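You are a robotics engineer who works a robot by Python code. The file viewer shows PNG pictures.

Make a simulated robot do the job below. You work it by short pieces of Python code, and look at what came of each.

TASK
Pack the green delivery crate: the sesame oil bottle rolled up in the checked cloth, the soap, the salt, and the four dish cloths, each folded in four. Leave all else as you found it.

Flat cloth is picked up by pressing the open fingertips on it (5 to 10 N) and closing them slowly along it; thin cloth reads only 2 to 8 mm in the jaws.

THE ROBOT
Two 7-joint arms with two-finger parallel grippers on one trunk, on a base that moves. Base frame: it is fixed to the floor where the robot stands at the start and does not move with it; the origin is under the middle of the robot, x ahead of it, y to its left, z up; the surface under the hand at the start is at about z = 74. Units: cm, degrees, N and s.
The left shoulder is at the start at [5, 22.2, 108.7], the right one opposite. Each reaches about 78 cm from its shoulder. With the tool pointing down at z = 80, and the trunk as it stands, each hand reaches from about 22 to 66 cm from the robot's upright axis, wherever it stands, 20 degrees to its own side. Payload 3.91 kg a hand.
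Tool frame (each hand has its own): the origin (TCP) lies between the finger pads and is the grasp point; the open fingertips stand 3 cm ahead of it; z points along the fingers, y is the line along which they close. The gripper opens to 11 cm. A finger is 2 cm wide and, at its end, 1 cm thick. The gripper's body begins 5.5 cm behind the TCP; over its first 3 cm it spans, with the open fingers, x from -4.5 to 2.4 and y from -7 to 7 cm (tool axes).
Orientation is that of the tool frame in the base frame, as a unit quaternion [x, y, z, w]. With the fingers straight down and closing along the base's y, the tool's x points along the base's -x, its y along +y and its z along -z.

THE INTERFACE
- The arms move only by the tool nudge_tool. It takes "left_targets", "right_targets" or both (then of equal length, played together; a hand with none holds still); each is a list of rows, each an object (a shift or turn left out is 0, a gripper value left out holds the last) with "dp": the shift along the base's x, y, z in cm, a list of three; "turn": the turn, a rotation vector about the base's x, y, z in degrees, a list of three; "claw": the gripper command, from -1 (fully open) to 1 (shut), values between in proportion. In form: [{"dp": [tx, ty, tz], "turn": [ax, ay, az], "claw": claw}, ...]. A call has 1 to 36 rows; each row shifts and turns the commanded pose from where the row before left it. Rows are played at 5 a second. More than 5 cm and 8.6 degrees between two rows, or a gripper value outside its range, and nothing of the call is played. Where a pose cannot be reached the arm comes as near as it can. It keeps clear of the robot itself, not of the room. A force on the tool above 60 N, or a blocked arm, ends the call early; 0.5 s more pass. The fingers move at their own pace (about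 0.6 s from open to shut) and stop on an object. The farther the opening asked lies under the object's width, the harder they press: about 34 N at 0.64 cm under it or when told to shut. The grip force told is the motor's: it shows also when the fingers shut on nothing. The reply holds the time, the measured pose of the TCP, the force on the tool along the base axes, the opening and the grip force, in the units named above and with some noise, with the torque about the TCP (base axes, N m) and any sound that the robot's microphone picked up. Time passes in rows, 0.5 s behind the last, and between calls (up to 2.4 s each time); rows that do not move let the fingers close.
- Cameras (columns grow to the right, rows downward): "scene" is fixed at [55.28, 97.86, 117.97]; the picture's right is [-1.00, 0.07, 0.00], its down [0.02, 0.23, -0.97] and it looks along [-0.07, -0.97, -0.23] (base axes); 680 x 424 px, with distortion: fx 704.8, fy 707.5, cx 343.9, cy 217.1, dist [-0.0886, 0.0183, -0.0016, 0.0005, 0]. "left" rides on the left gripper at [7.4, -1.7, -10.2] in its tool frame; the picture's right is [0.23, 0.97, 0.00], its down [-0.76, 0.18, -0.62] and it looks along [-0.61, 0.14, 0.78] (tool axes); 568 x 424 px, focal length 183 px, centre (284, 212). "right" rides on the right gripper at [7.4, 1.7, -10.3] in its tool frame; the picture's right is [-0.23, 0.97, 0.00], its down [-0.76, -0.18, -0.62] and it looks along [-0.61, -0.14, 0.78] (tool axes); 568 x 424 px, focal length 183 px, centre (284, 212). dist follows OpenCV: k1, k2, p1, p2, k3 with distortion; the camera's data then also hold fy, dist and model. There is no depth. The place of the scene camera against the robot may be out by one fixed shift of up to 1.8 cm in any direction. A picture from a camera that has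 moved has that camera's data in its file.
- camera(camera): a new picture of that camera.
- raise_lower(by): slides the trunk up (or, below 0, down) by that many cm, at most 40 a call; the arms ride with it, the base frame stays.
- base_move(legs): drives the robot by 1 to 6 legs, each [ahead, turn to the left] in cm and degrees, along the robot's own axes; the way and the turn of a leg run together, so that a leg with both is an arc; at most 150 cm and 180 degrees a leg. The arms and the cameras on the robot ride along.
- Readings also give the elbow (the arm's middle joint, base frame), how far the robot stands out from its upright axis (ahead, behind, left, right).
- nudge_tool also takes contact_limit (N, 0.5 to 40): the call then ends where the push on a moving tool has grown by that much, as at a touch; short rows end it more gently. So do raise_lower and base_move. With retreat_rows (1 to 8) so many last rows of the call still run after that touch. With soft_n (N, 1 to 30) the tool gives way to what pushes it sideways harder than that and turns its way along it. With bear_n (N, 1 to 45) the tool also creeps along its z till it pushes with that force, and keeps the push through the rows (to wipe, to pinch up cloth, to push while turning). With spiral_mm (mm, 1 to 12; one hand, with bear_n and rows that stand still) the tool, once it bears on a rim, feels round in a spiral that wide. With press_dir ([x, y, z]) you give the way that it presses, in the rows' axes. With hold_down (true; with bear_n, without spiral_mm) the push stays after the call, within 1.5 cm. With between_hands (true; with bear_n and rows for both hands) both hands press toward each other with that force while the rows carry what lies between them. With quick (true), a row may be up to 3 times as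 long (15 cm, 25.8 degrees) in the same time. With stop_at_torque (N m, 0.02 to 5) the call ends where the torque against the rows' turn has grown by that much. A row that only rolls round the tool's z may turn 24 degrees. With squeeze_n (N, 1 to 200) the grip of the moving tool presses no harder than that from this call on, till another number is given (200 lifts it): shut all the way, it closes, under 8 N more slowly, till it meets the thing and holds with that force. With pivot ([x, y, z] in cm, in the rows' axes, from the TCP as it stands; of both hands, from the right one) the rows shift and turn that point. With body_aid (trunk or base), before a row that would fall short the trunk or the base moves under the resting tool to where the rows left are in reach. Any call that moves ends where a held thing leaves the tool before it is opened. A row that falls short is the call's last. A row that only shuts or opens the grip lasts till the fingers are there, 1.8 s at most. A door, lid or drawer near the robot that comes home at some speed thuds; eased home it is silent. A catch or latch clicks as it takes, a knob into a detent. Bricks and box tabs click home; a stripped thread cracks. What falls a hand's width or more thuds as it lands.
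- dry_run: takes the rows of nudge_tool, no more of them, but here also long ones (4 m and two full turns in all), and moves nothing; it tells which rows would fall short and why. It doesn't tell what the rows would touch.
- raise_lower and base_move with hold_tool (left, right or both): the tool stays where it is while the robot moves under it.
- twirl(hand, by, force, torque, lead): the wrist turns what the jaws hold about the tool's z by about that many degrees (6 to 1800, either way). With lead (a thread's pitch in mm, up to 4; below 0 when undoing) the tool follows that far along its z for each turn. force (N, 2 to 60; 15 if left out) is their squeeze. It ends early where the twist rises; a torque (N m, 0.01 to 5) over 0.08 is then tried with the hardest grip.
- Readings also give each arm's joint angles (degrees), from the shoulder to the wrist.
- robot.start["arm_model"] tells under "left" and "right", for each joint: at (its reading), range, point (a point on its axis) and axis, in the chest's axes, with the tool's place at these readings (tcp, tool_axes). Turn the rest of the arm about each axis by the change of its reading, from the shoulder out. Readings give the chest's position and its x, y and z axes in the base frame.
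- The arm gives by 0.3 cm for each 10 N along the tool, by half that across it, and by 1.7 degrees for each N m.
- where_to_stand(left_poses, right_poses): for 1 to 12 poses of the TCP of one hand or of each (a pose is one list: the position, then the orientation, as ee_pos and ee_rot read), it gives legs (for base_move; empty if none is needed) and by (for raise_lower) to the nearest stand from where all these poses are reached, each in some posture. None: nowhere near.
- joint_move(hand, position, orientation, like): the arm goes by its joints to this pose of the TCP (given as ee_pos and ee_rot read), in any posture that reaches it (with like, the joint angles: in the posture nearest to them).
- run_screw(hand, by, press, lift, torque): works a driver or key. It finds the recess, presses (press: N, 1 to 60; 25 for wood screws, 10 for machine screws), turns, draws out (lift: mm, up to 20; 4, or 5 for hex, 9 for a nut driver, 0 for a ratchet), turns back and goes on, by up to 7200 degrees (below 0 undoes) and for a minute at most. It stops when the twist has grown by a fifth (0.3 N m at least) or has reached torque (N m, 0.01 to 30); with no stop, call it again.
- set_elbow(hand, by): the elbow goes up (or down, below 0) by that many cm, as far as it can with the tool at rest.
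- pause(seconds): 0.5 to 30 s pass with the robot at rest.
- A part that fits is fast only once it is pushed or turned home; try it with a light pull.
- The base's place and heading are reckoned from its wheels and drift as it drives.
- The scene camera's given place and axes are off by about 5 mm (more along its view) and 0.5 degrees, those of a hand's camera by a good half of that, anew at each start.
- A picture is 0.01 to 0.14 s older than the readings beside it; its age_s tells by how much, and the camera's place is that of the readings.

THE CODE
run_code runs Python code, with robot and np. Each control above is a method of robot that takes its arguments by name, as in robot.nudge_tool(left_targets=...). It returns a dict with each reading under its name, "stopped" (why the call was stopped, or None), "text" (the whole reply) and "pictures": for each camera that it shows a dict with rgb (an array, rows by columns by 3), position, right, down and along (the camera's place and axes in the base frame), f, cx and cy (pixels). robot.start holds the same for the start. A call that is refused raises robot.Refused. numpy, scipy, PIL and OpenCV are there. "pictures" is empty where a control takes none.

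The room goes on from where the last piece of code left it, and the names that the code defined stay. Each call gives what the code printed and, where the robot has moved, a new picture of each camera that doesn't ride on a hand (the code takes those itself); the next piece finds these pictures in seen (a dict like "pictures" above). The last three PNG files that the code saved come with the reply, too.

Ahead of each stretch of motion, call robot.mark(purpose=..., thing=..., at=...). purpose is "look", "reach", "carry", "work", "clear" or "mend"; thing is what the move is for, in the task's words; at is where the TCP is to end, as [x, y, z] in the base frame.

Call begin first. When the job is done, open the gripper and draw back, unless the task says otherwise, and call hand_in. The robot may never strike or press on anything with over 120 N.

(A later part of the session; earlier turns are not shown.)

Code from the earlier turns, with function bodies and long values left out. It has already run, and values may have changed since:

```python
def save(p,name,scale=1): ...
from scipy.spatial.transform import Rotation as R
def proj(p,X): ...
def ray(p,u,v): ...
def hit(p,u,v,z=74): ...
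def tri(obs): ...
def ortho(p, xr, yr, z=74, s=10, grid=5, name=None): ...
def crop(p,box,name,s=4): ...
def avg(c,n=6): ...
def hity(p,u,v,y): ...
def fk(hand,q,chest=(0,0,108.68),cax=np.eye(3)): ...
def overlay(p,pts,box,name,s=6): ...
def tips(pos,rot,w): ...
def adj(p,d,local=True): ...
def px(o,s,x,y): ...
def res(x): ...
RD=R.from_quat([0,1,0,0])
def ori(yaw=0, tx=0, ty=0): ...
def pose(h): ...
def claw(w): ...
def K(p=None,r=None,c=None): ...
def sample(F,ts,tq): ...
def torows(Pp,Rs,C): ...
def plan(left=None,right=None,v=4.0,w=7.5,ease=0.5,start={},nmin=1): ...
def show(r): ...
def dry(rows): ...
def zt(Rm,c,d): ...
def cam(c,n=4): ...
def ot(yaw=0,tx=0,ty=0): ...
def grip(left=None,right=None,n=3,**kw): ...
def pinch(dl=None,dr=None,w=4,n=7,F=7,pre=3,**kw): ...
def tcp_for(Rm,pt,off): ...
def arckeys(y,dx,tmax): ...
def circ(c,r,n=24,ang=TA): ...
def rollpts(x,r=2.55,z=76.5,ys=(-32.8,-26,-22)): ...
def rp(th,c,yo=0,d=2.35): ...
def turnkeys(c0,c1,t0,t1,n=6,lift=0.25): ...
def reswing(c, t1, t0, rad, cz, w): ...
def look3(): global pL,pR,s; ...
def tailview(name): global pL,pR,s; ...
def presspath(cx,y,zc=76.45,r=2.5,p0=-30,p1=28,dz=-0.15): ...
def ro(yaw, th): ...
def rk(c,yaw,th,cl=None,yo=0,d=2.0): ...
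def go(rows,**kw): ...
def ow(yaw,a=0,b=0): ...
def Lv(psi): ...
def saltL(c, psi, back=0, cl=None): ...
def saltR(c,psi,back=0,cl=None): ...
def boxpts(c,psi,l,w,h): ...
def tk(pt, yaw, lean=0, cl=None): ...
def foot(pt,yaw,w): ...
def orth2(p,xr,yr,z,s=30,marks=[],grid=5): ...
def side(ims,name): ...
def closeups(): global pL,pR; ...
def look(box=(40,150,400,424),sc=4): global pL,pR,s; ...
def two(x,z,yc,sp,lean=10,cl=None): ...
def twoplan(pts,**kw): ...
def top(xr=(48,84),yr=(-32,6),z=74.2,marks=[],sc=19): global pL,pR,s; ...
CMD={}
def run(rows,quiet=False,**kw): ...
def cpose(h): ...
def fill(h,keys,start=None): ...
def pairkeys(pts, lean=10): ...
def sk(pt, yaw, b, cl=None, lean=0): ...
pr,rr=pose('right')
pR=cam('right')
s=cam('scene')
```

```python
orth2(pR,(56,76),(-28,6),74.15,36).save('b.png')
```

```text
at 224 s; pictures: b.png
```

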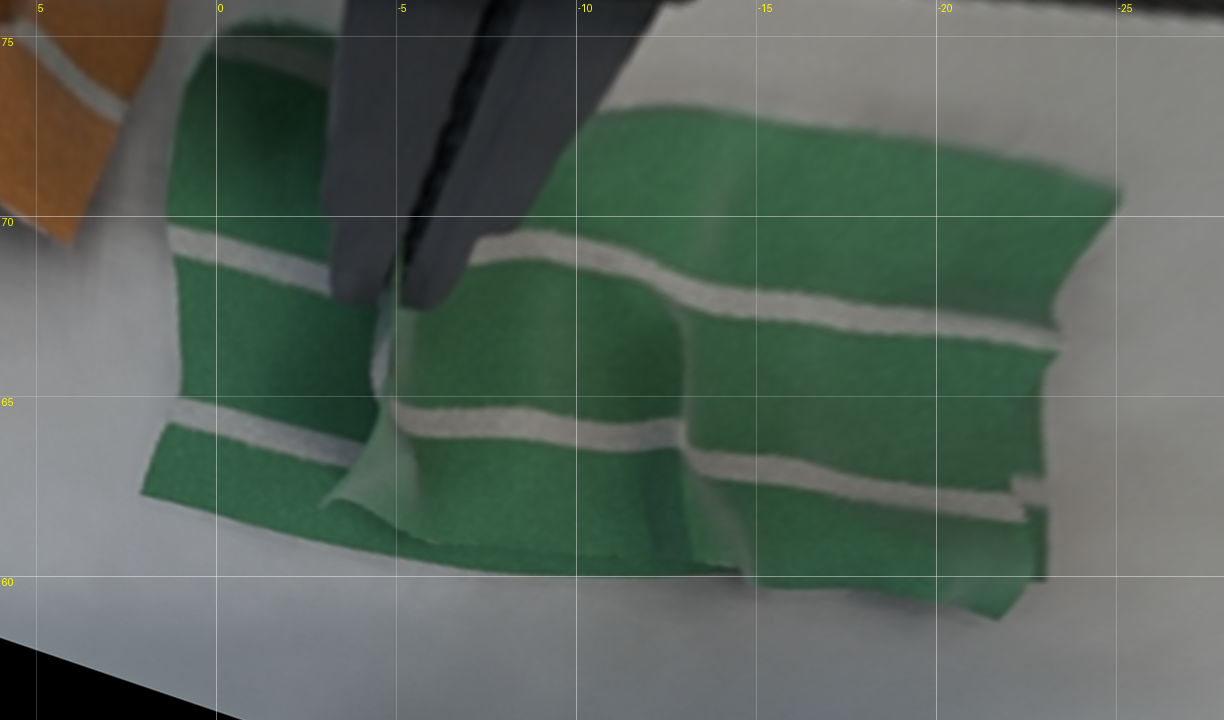

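```python
robot.mark(purpose='mend',thing='green dish cloth',at=[66.8,0,80])
go(plan(right=[sk([66.7,-2.3,76.5],-6,0),sk([66.7,-2.1,74.8],-6,0,1),sk([66.7,-0.9,74.8],-6,0,claw(2.6)),sk([66.8,0.9,75.4],-6,0,claw(2.6)),sk([66.8,0.9,78],-20,0,claw(3)),tk([66.9,0.1,77.5],-92,-3,claw(3.8))],v=[1.5,1,0.45,1,2,3],w=8.2))
pR=cam('right',8); crop(pR,(134,20,434,240),'a.png',4); s=cam('scene'); crop(s,(150,270,310,380),'c.png',7)
orth2(pR,(56,76),(-16,8),74.15,40,foot([66.9,0.1,74],-92,3.8)).save('b.png')
```

```text
22 rows: every row is in reach
t 228.9 stopped=None
 l p[69.06, 20.81, 88.13] z[ 0.01 -0.24 -0.97] x[ 0.03 -0.97  0.24] F[0.9, -1.7, -0.8] w3.10 g0 q[95, 56, -102, 106, -80, 71, -40] el[49.0, 46.0, 110.4]
 r p[66.87, 0.25, 80.55] z[ 0.   -0.05 -1.  ] x[ 0.04  1.   -0.05] F[0.2, -1.2, 0.7] w3.64 g0 q[80, 13, -96, 91, -101, 85, -8] el[60.0, -26.6, 103.7]
 base [26.02, 0.07, 0.2] chest [25.89, 0.17, 109.11] 
 right joints allow a turn about the tool's z of: [190.0, -160.0]
at 229 s; pictures: scene, a.png, c.png, b.png
```

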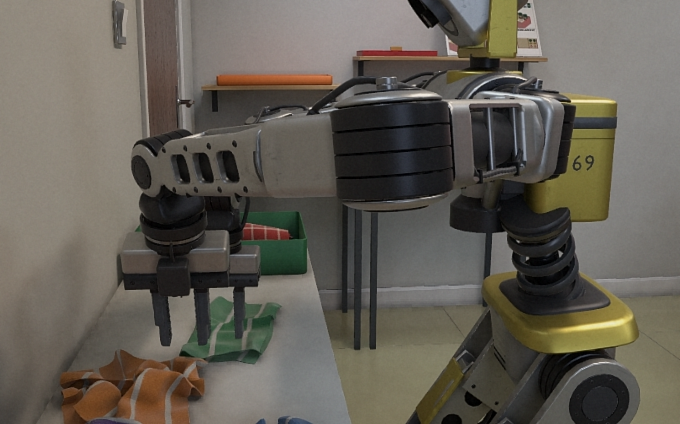

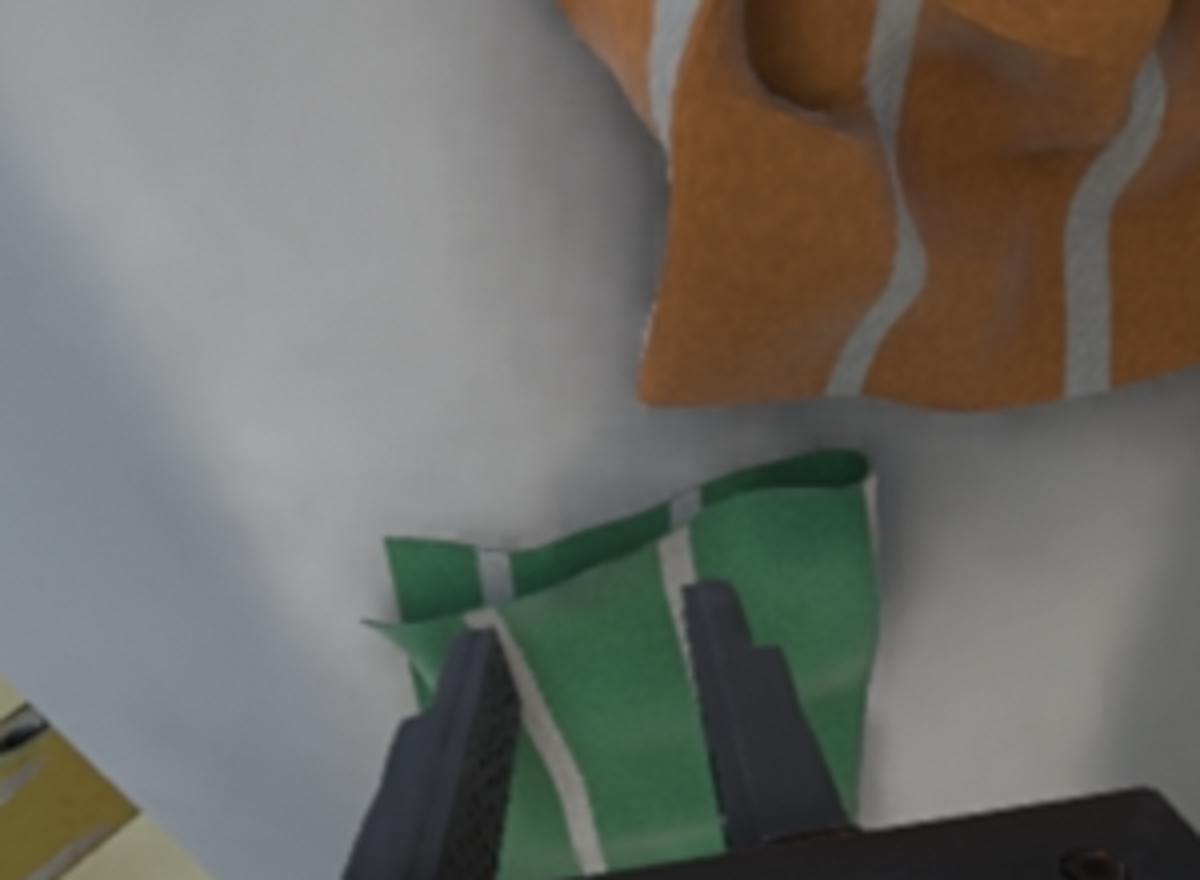

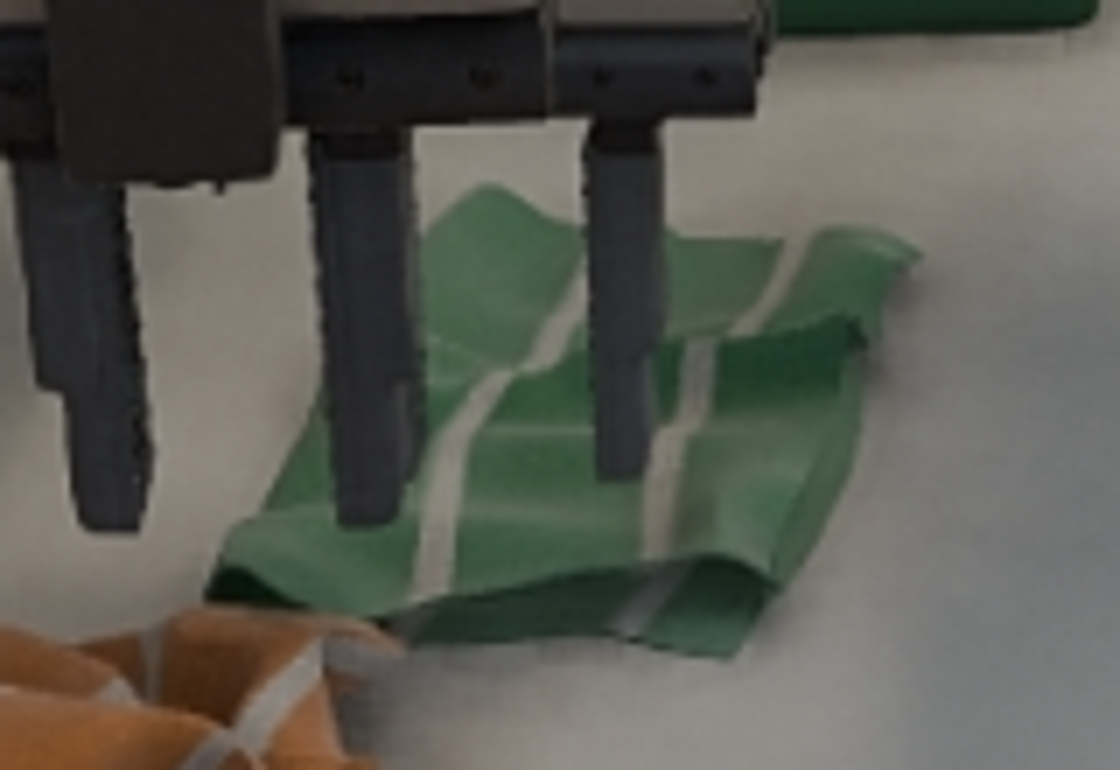

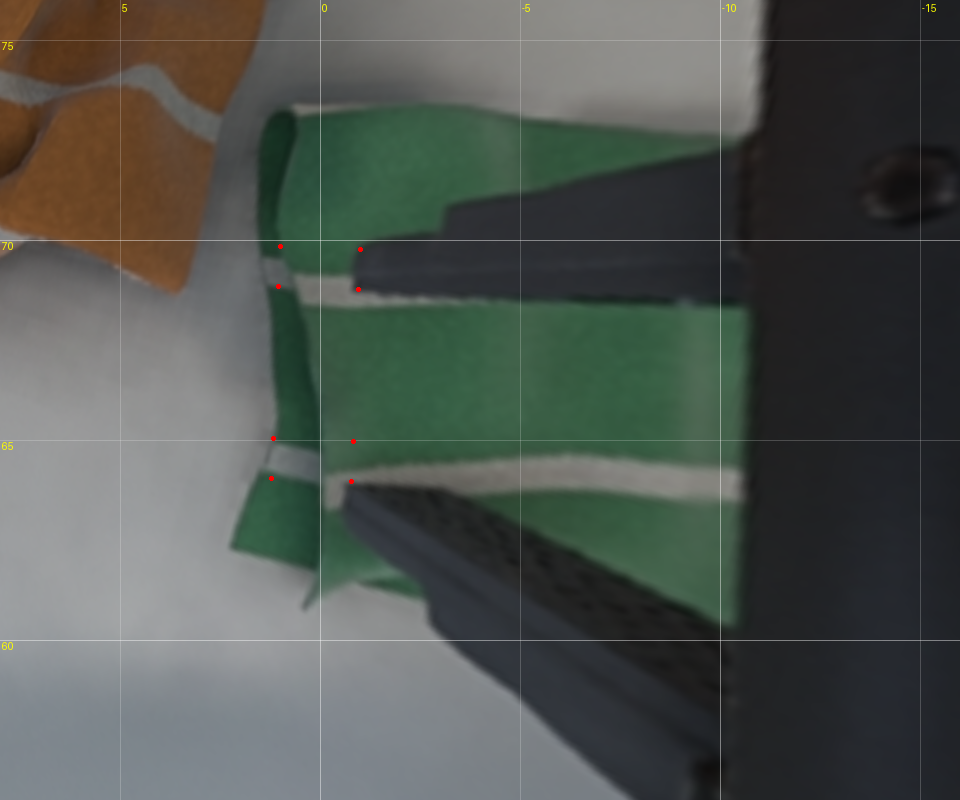

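```python
robot.mark(purpose='reach',thing='green dish cloth',at=[66.9,0.6,77.2])
go(plan(right=[tk([66.9,0.35,74.3],-91,-6,claw(3.8))],v=1.3),quiet=True)
r=pinch(dr=[0,0,0],w=3.8,n=8,F=9,pre=4)
pR=cam('right'); crop(pR,(134,20,434,240),'a.png',4)
```

```text
4 rows: every row is in reach
t 237.8 stopped=None
 l p[69.03, 20.82, 88.15] z[ 0.01 -0.24 -0.97] x[ 0.03 -0.97  0.24] F[0.7, -1.6, -1.1] w3.10 g0 q[95, 56, -102, 106, -80, 71, -40] el[49.0, 46.0, 110.4]
 r p[66.96, 0.67, 77.25] z[ 0.  -0.1 -1. ] x[ 0.01  1.   -0.1 ] F[1.1, 0.1, 9.2] w0.40 g8 q[77, 10, -99, 86, -103, 84, -10] el[59.9, -24.8, 102.2]
 base [26.02, 0.07, 0.2] chest [25.86, 0.18, 109.11] 
 right joints allow a turn about the tool's z of: [200.0, -160.0]
at 238 s; pictures: scene, a.png
```

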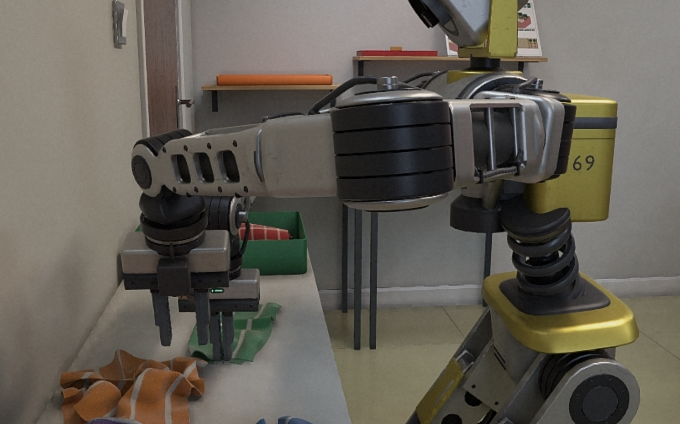

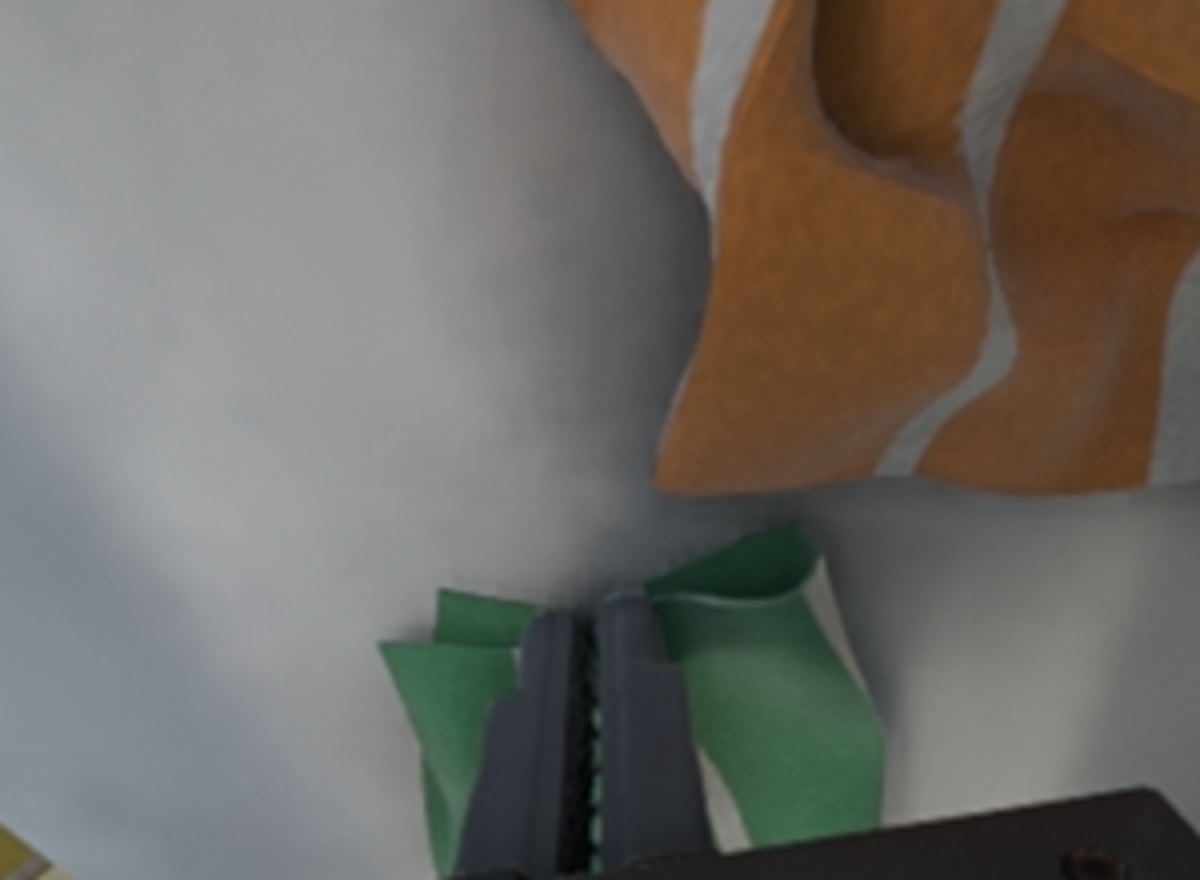

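```python
pr,rr=pose('right'); CMD['right']=(pr-[0,0,0.27],rr)
robot.mark(purpose='work',thing='green dish cloth',at=[65.5,-24,77.5])
def fk_(pt,yaw,lean,cl=None):
    o=ow(yaw,-lean); return K(tcp_for(o,pt,[0,0,3]),o,cl)
go(plan(right=[fk_([66.8,-0.2,76],-91,-5,1),fk_([66.6,-2.3,79.3],-92,0),fk_([66.4,-6.5,82.3],-93,10),fk_([66.1,-11.5,83.3],-93,22),fk_([65.8,-16.5,81.5],-93,35),fk_([65.6,-19.8,78.3],-93,45)],v=[1,1.8,2,2,2,1.8],w=6))
pR=cam('right',8); crop(pR,(84,0,484,260),'a.png',3); s=cam('scene'); crop(s,(150,250,310,380),'c.png',7)
orth2(pR,(54,78),(-28,4),74.3,36).save('b.png')
```

```text
17 rows: every row is in reach
t 241.7 stopped=None
 l p[69.05, 20.82, 88.13] z[ 0.01 -0.24 -0.97] x[ 0.03 -0.97  0.24] F[0.6, -1.7, -0.5] w3.10 g0 q[95, 56, -102, 106, -80, 71, -40] el[49.0, 46.0, 110.4]
 r p[65.45, -22.03, 80.37] z[ 0.04  0.7  -0.71] x[0.04 0.71 0.7 ] F[-0.2, -0.3, 0.6] w0.40 g8 q[55, 70, -78, 104, -61, 52, -74] el[41.1, -49.4, 102.8]
 base [26.02, 0.07, 0.2] chest [25.89, 0.18, 109.11] 
 right joints allow a turn about the tool's z of: [250.0, -100.0]
at 242 s; pictures: scene, a.png, c.png, b.png
```

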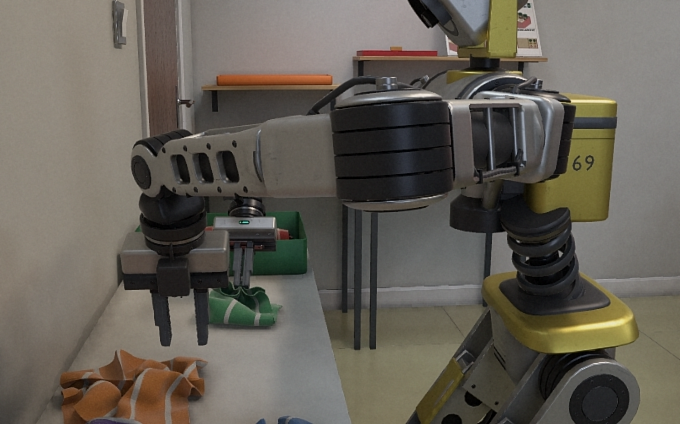

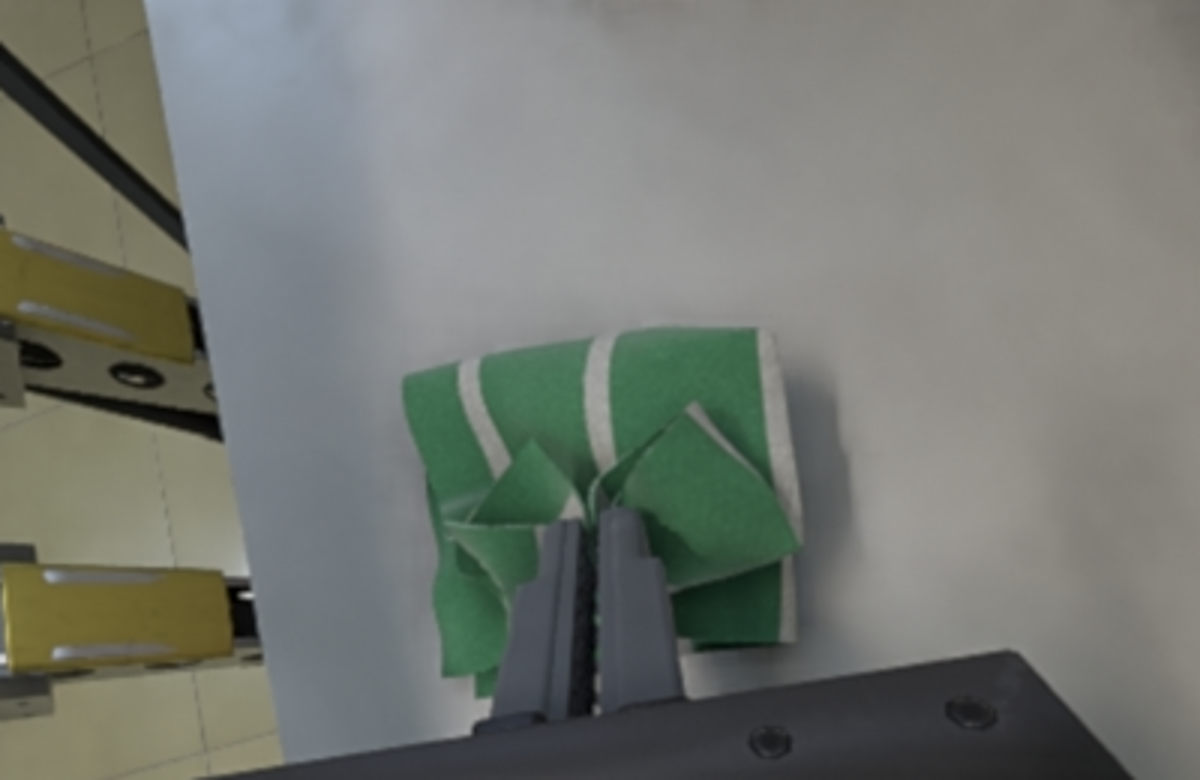

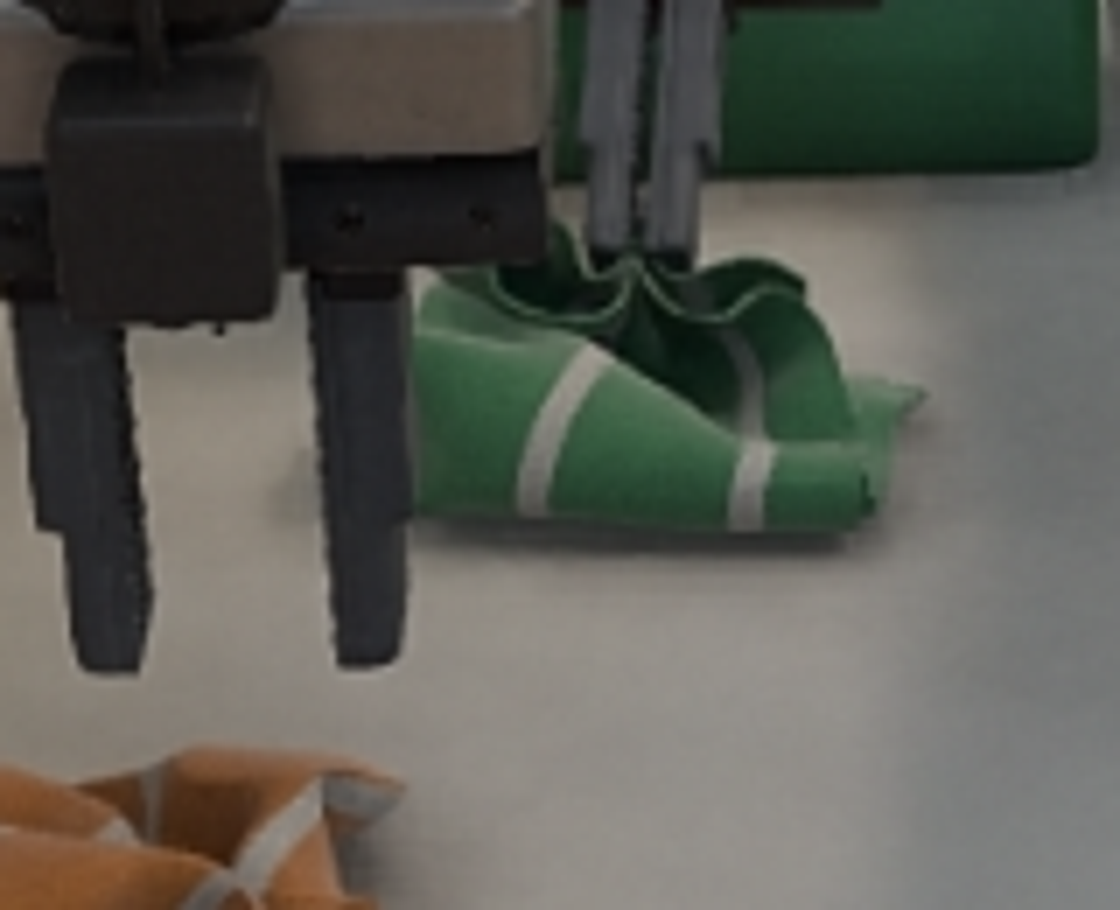

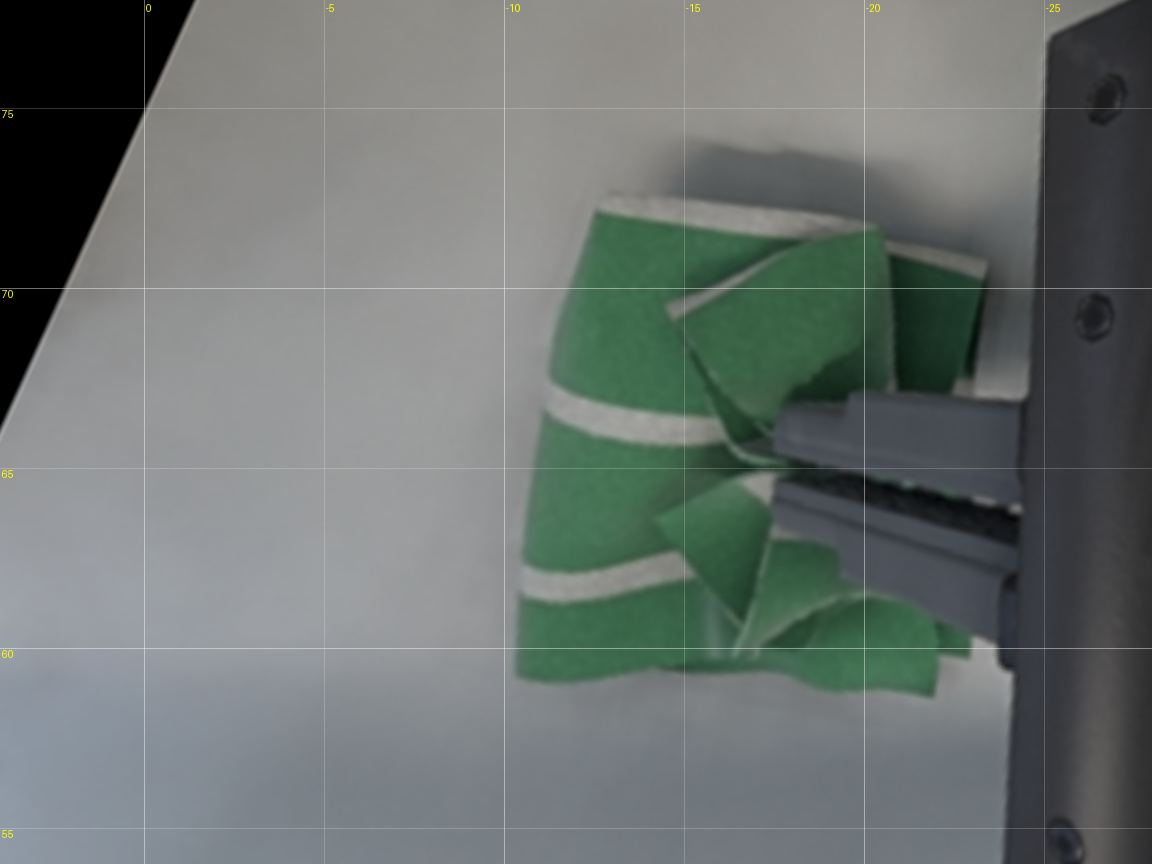

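```python
go(plan(right=[fk_([65.5,-21.3,77.6],-93,57)],v=0.8,w=4),quiet=True)
robot.mark(purpose='clear',thing='green dish cloth',at=[65.5,-24,85])
go(plan(right=[fk_([65.5,-21.8,77.5],-93,57,claw(3.5)),fk_([65.4,-24.5,77.8],-93,54,claw(3.8)),fk_([65.4,-24,82],-93,38),fk_([65.5,-19,84],-80,20)],v=[0.15,1,2.5,3],w=6))
pR=cam('right',8); crop(pR,(84,0,484,260),'a.png',3); s=cam('scene'); crop(s,(150,250,310,380),'c.png',7)
orth2(pR,(54,78),(-28,4),74.8,36).save('b.png')
```

```text
5 rows: every row is in reach
15 rows: every row is in reach
t 247.6 stopped=None
 l p[69.06, 20.8, 88.14] z[ 0.01 -0.24 -0.97] x[ 0.03 -0.97  0.24] F[0.6, -1.8, -0.3] w3.10 g0 q[95, 56, -102, 106, -80, 72, -40] el[49.0, 46.0, 110.4]
 r p[65.67, -20.1, 86.87] z[-0.05  0.34 -0.94] x[-0.16  0.92  0.34] F[-0.5, -2.1, 1.1] w3.78 g0 q[73, 61, -77, 112, -83, 78, -52] el[46.5, -47.1, 104.7]
 base [26.02, 0.07, 0.2] chest [25.9, 0.17, 109.09] 
 right joints allow a turn about the tool's z of: [220.0, -120.0]
at 248 s; pictures: scene, a.png, c.png, b.png
```

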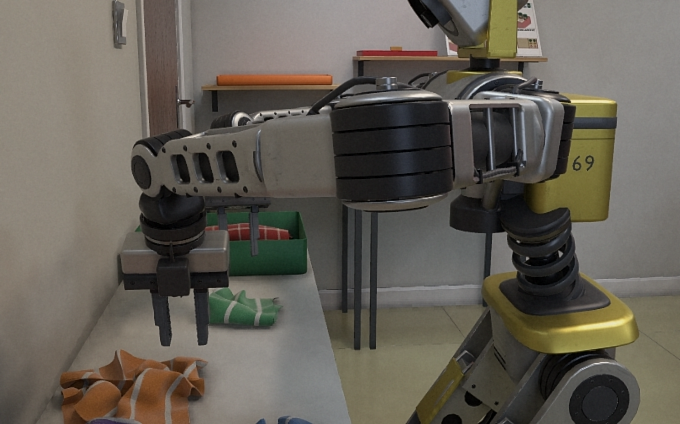

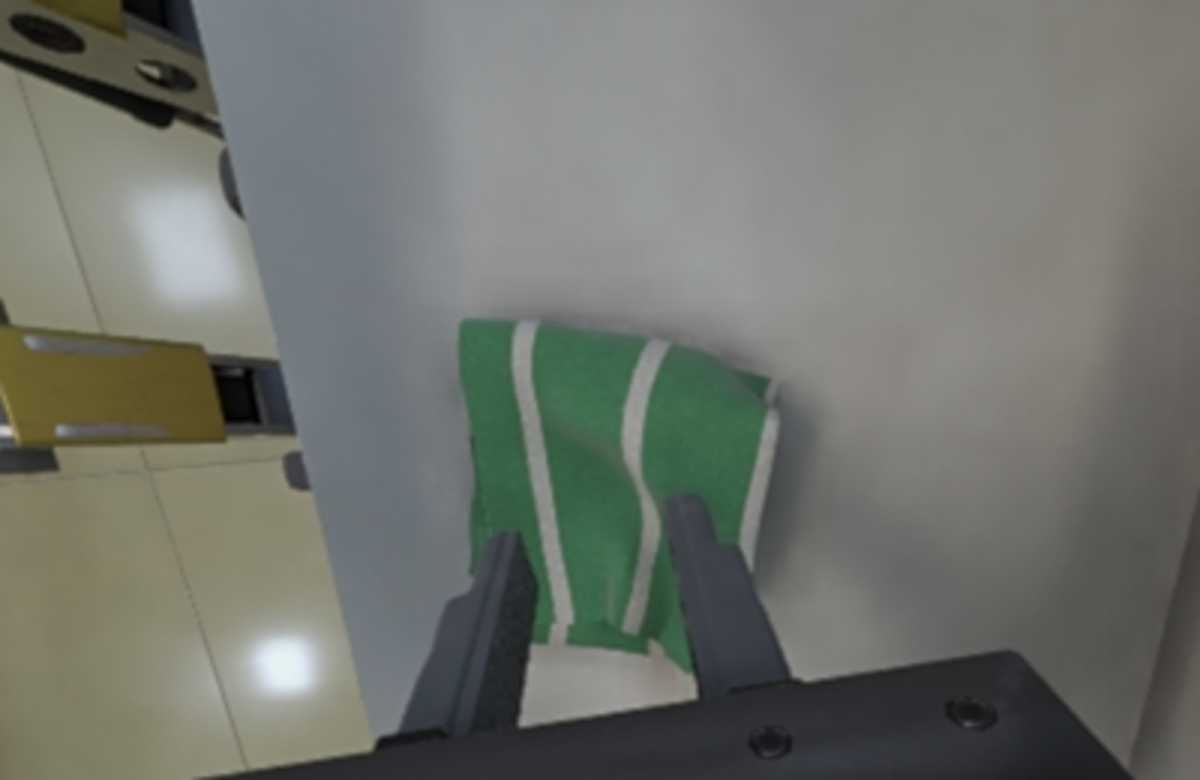

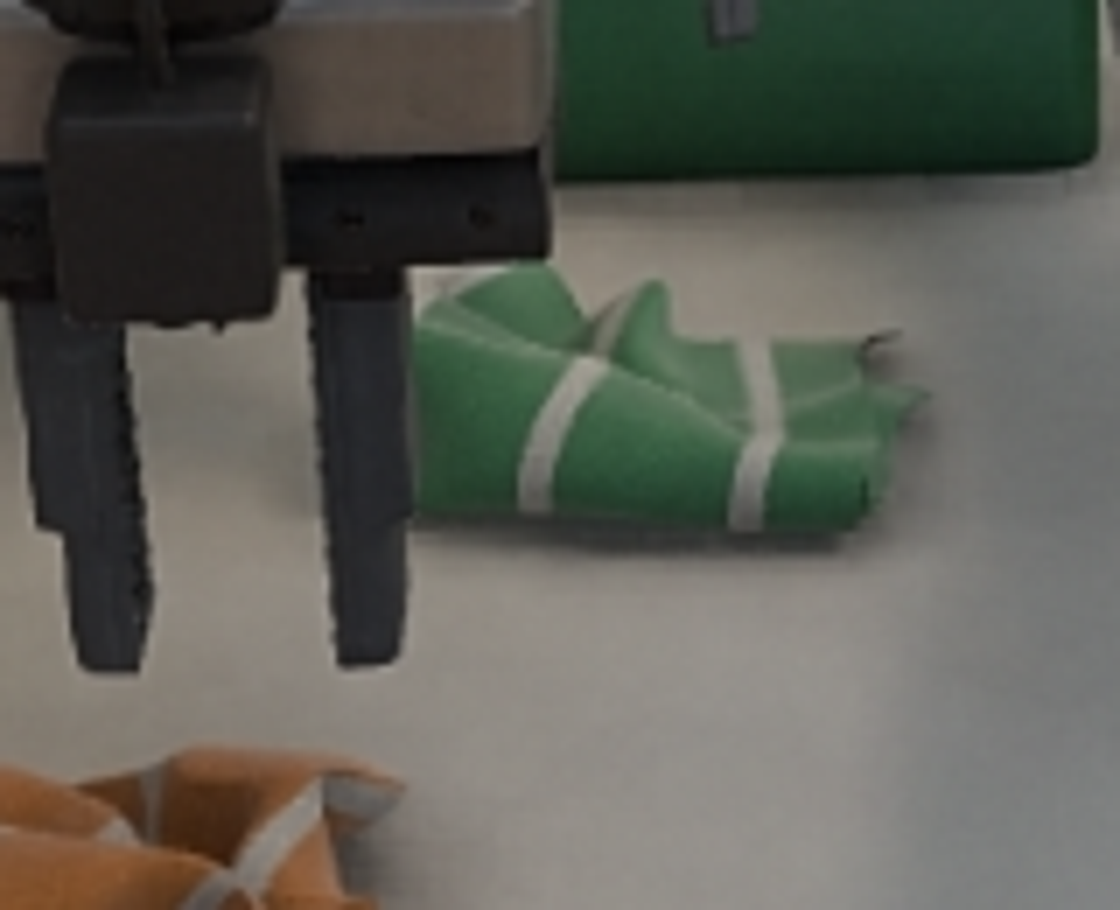

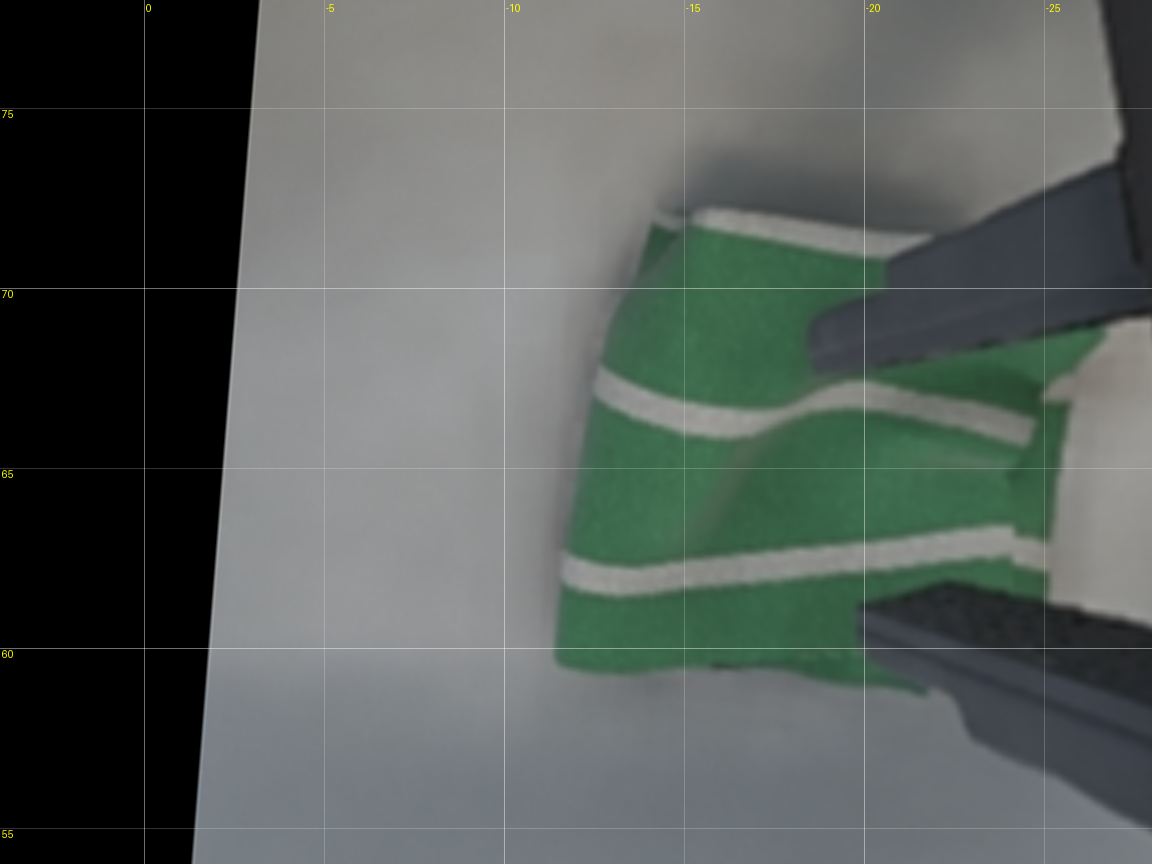

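```python
robot.mark(purpose='reach',thing='green dish cloth',at=[65.6,-15.6,77.3])
go(plan(right=[tk([65.6,-15,83.5],-135,5,claw(4.6)),tk([65.6,-13.6,81],-191,0,claw(4.6))],v=3,w=8.2))
pR=cam('right',8); crop(pR,(84,0,484,260),'a.png',3); s=cam('scene'); crop(s,(150,250,310,380),'c.png',7)
orth2(pR,(54,78),(-28,4),75.2,36,foot([65.6,-13.6,74],-191,4.6)).save('b.png')
```

```text
16 rows: every row is in reach
t 251.3 stopped=None
 l p[69.06, 20.82, 88.13] z[ 0.01 -0.24 -0.97] x[ 0.03 -0.97  0.24] F[1.0, -1.9, -1.1] w3.10 g0 q[95, 56, -102, 106, -80, 71, -40] el[49.0, 46.0, 110.5]
 r p[65.62, -13.57, 84.01] z[-0.  0. -1.] x[ 0.98 -0.2  -0.  ] F[-1.7, 0.3, 0.3] w4.68 g0 q[73, 41, -82, 112, -103, 92, 81] el[53.9, -40.0, 102.5]
 base [26.02, 0.07, 0.2] chest [25.9, 0.17, 109.19] 
 right joints allow a turn about the tool's z of: [90.0, -250.0]
at 251 s; pictures: scene, a.png, c.png, b.png
```

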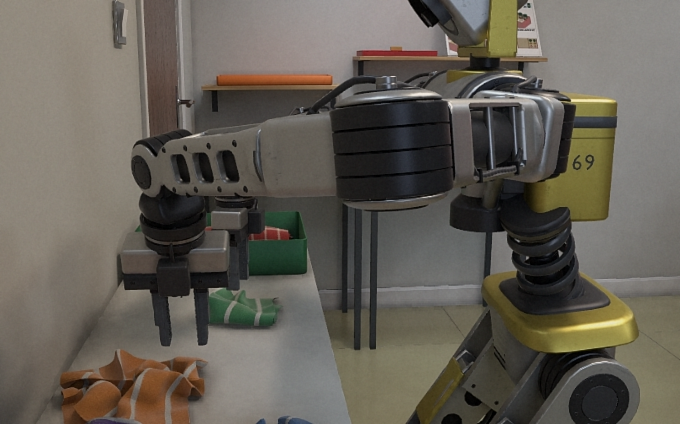

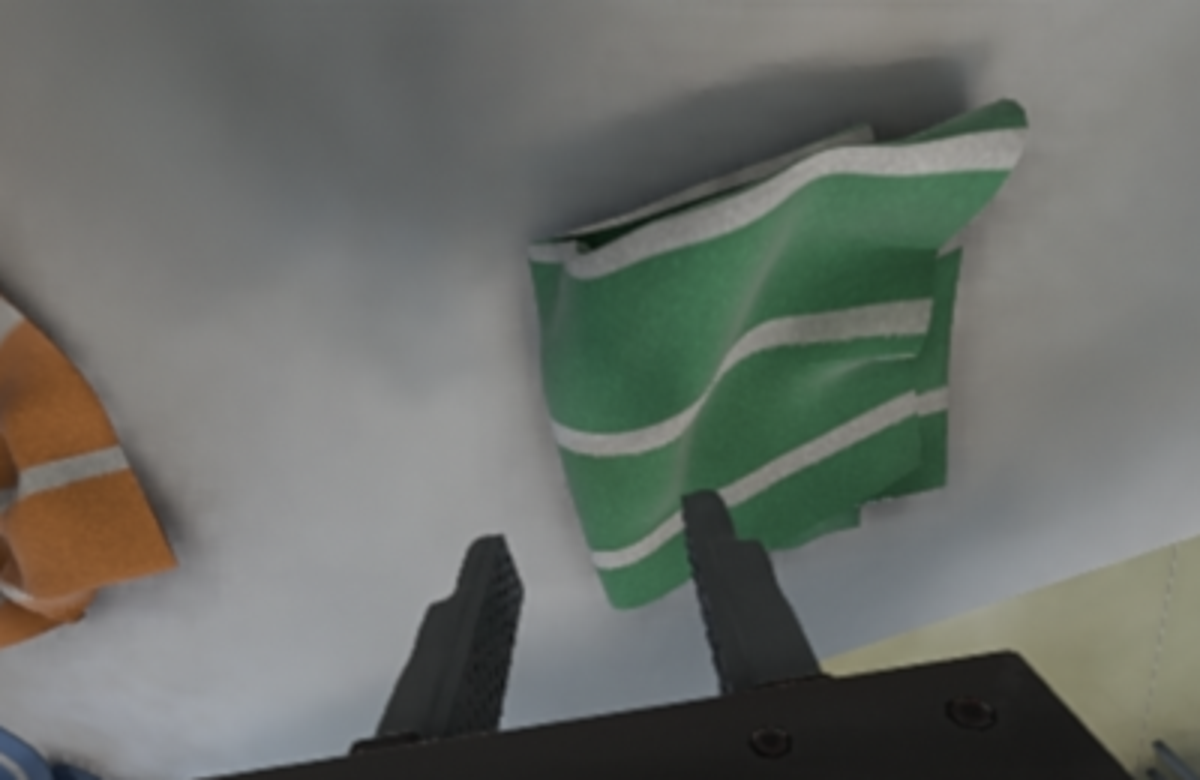

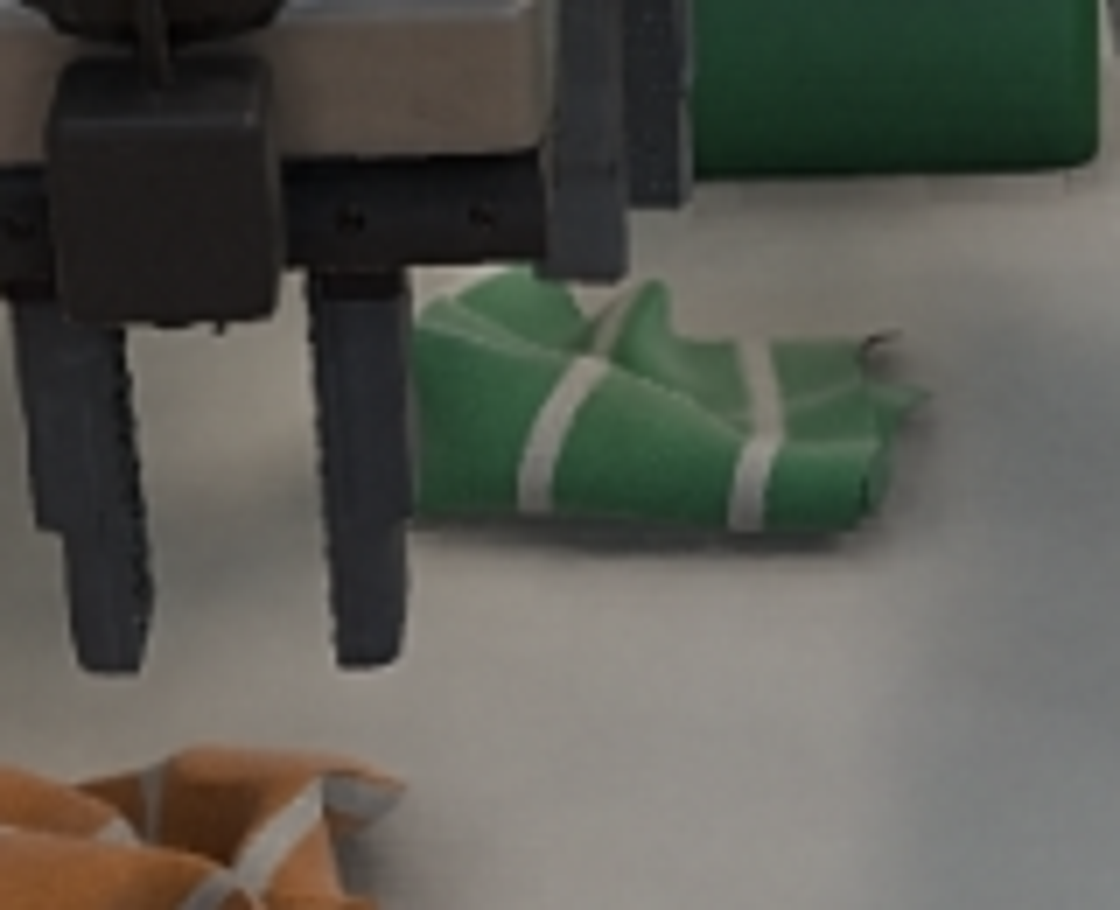

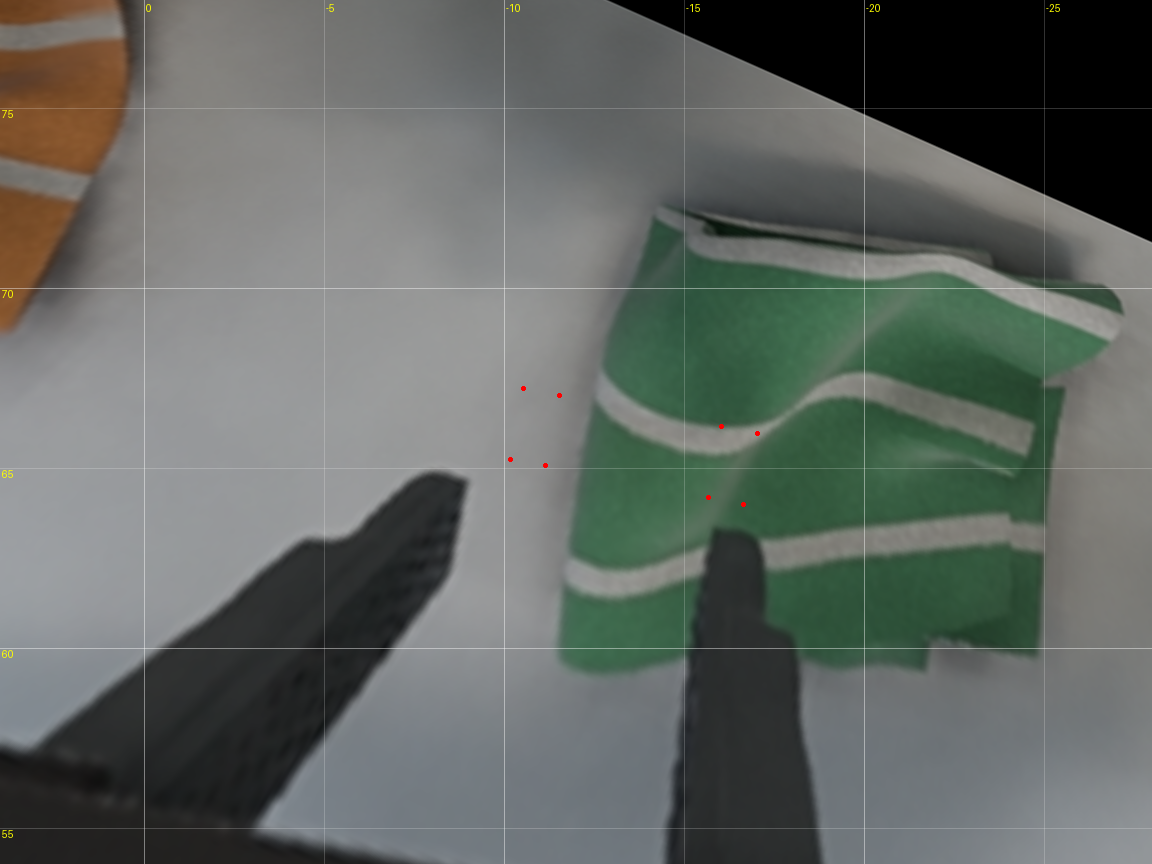

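```python
go(plan(right=[tk([65.5,-13.5,74.5],-191,0,claw(4.6))],v=1.7),quiet=True)
r=pinch(dr=-1.9*Lv(79),w=4.6,n=8,F=7,pre=3)
pR=cam('right'); crop(pR,(134,20,434,240),'a.png',4); s=cam('scene'); crop(s,(150,250,310,380),'c.png',7)
```

```text
5 rows: every row is in reach
t 255.5 stopped=None
 l p[69.04, 20.84, 88.13] z[ 0.01 -0.24 -0.97] x[ 0.03 -0.97  0.24] F[0.9, -1.9, -0.7] w3.10 g0 q[95, 56, -102, 106, -80, 71, -40] el[49.0, 46.0, 110.5]
 r p[65.17, -15.19, 77.32] z[ 0.01  0.   -1.  ] x[ 0.98 -0.19  0.01] F[-0.4, 1.5, 7.1] w0.40 g34 q[66, 43, -86, 110, -111, 84, 78] el[52.2, -40.9, 99.8]
 base [26.02, 0.07, 0.2] chest [25.87, 0.2, 109.19] 
 right joints allow a turn about the tool's z of: [100.0, -250.0]
at 256 s; pictures: scene, a.png, c.png
```

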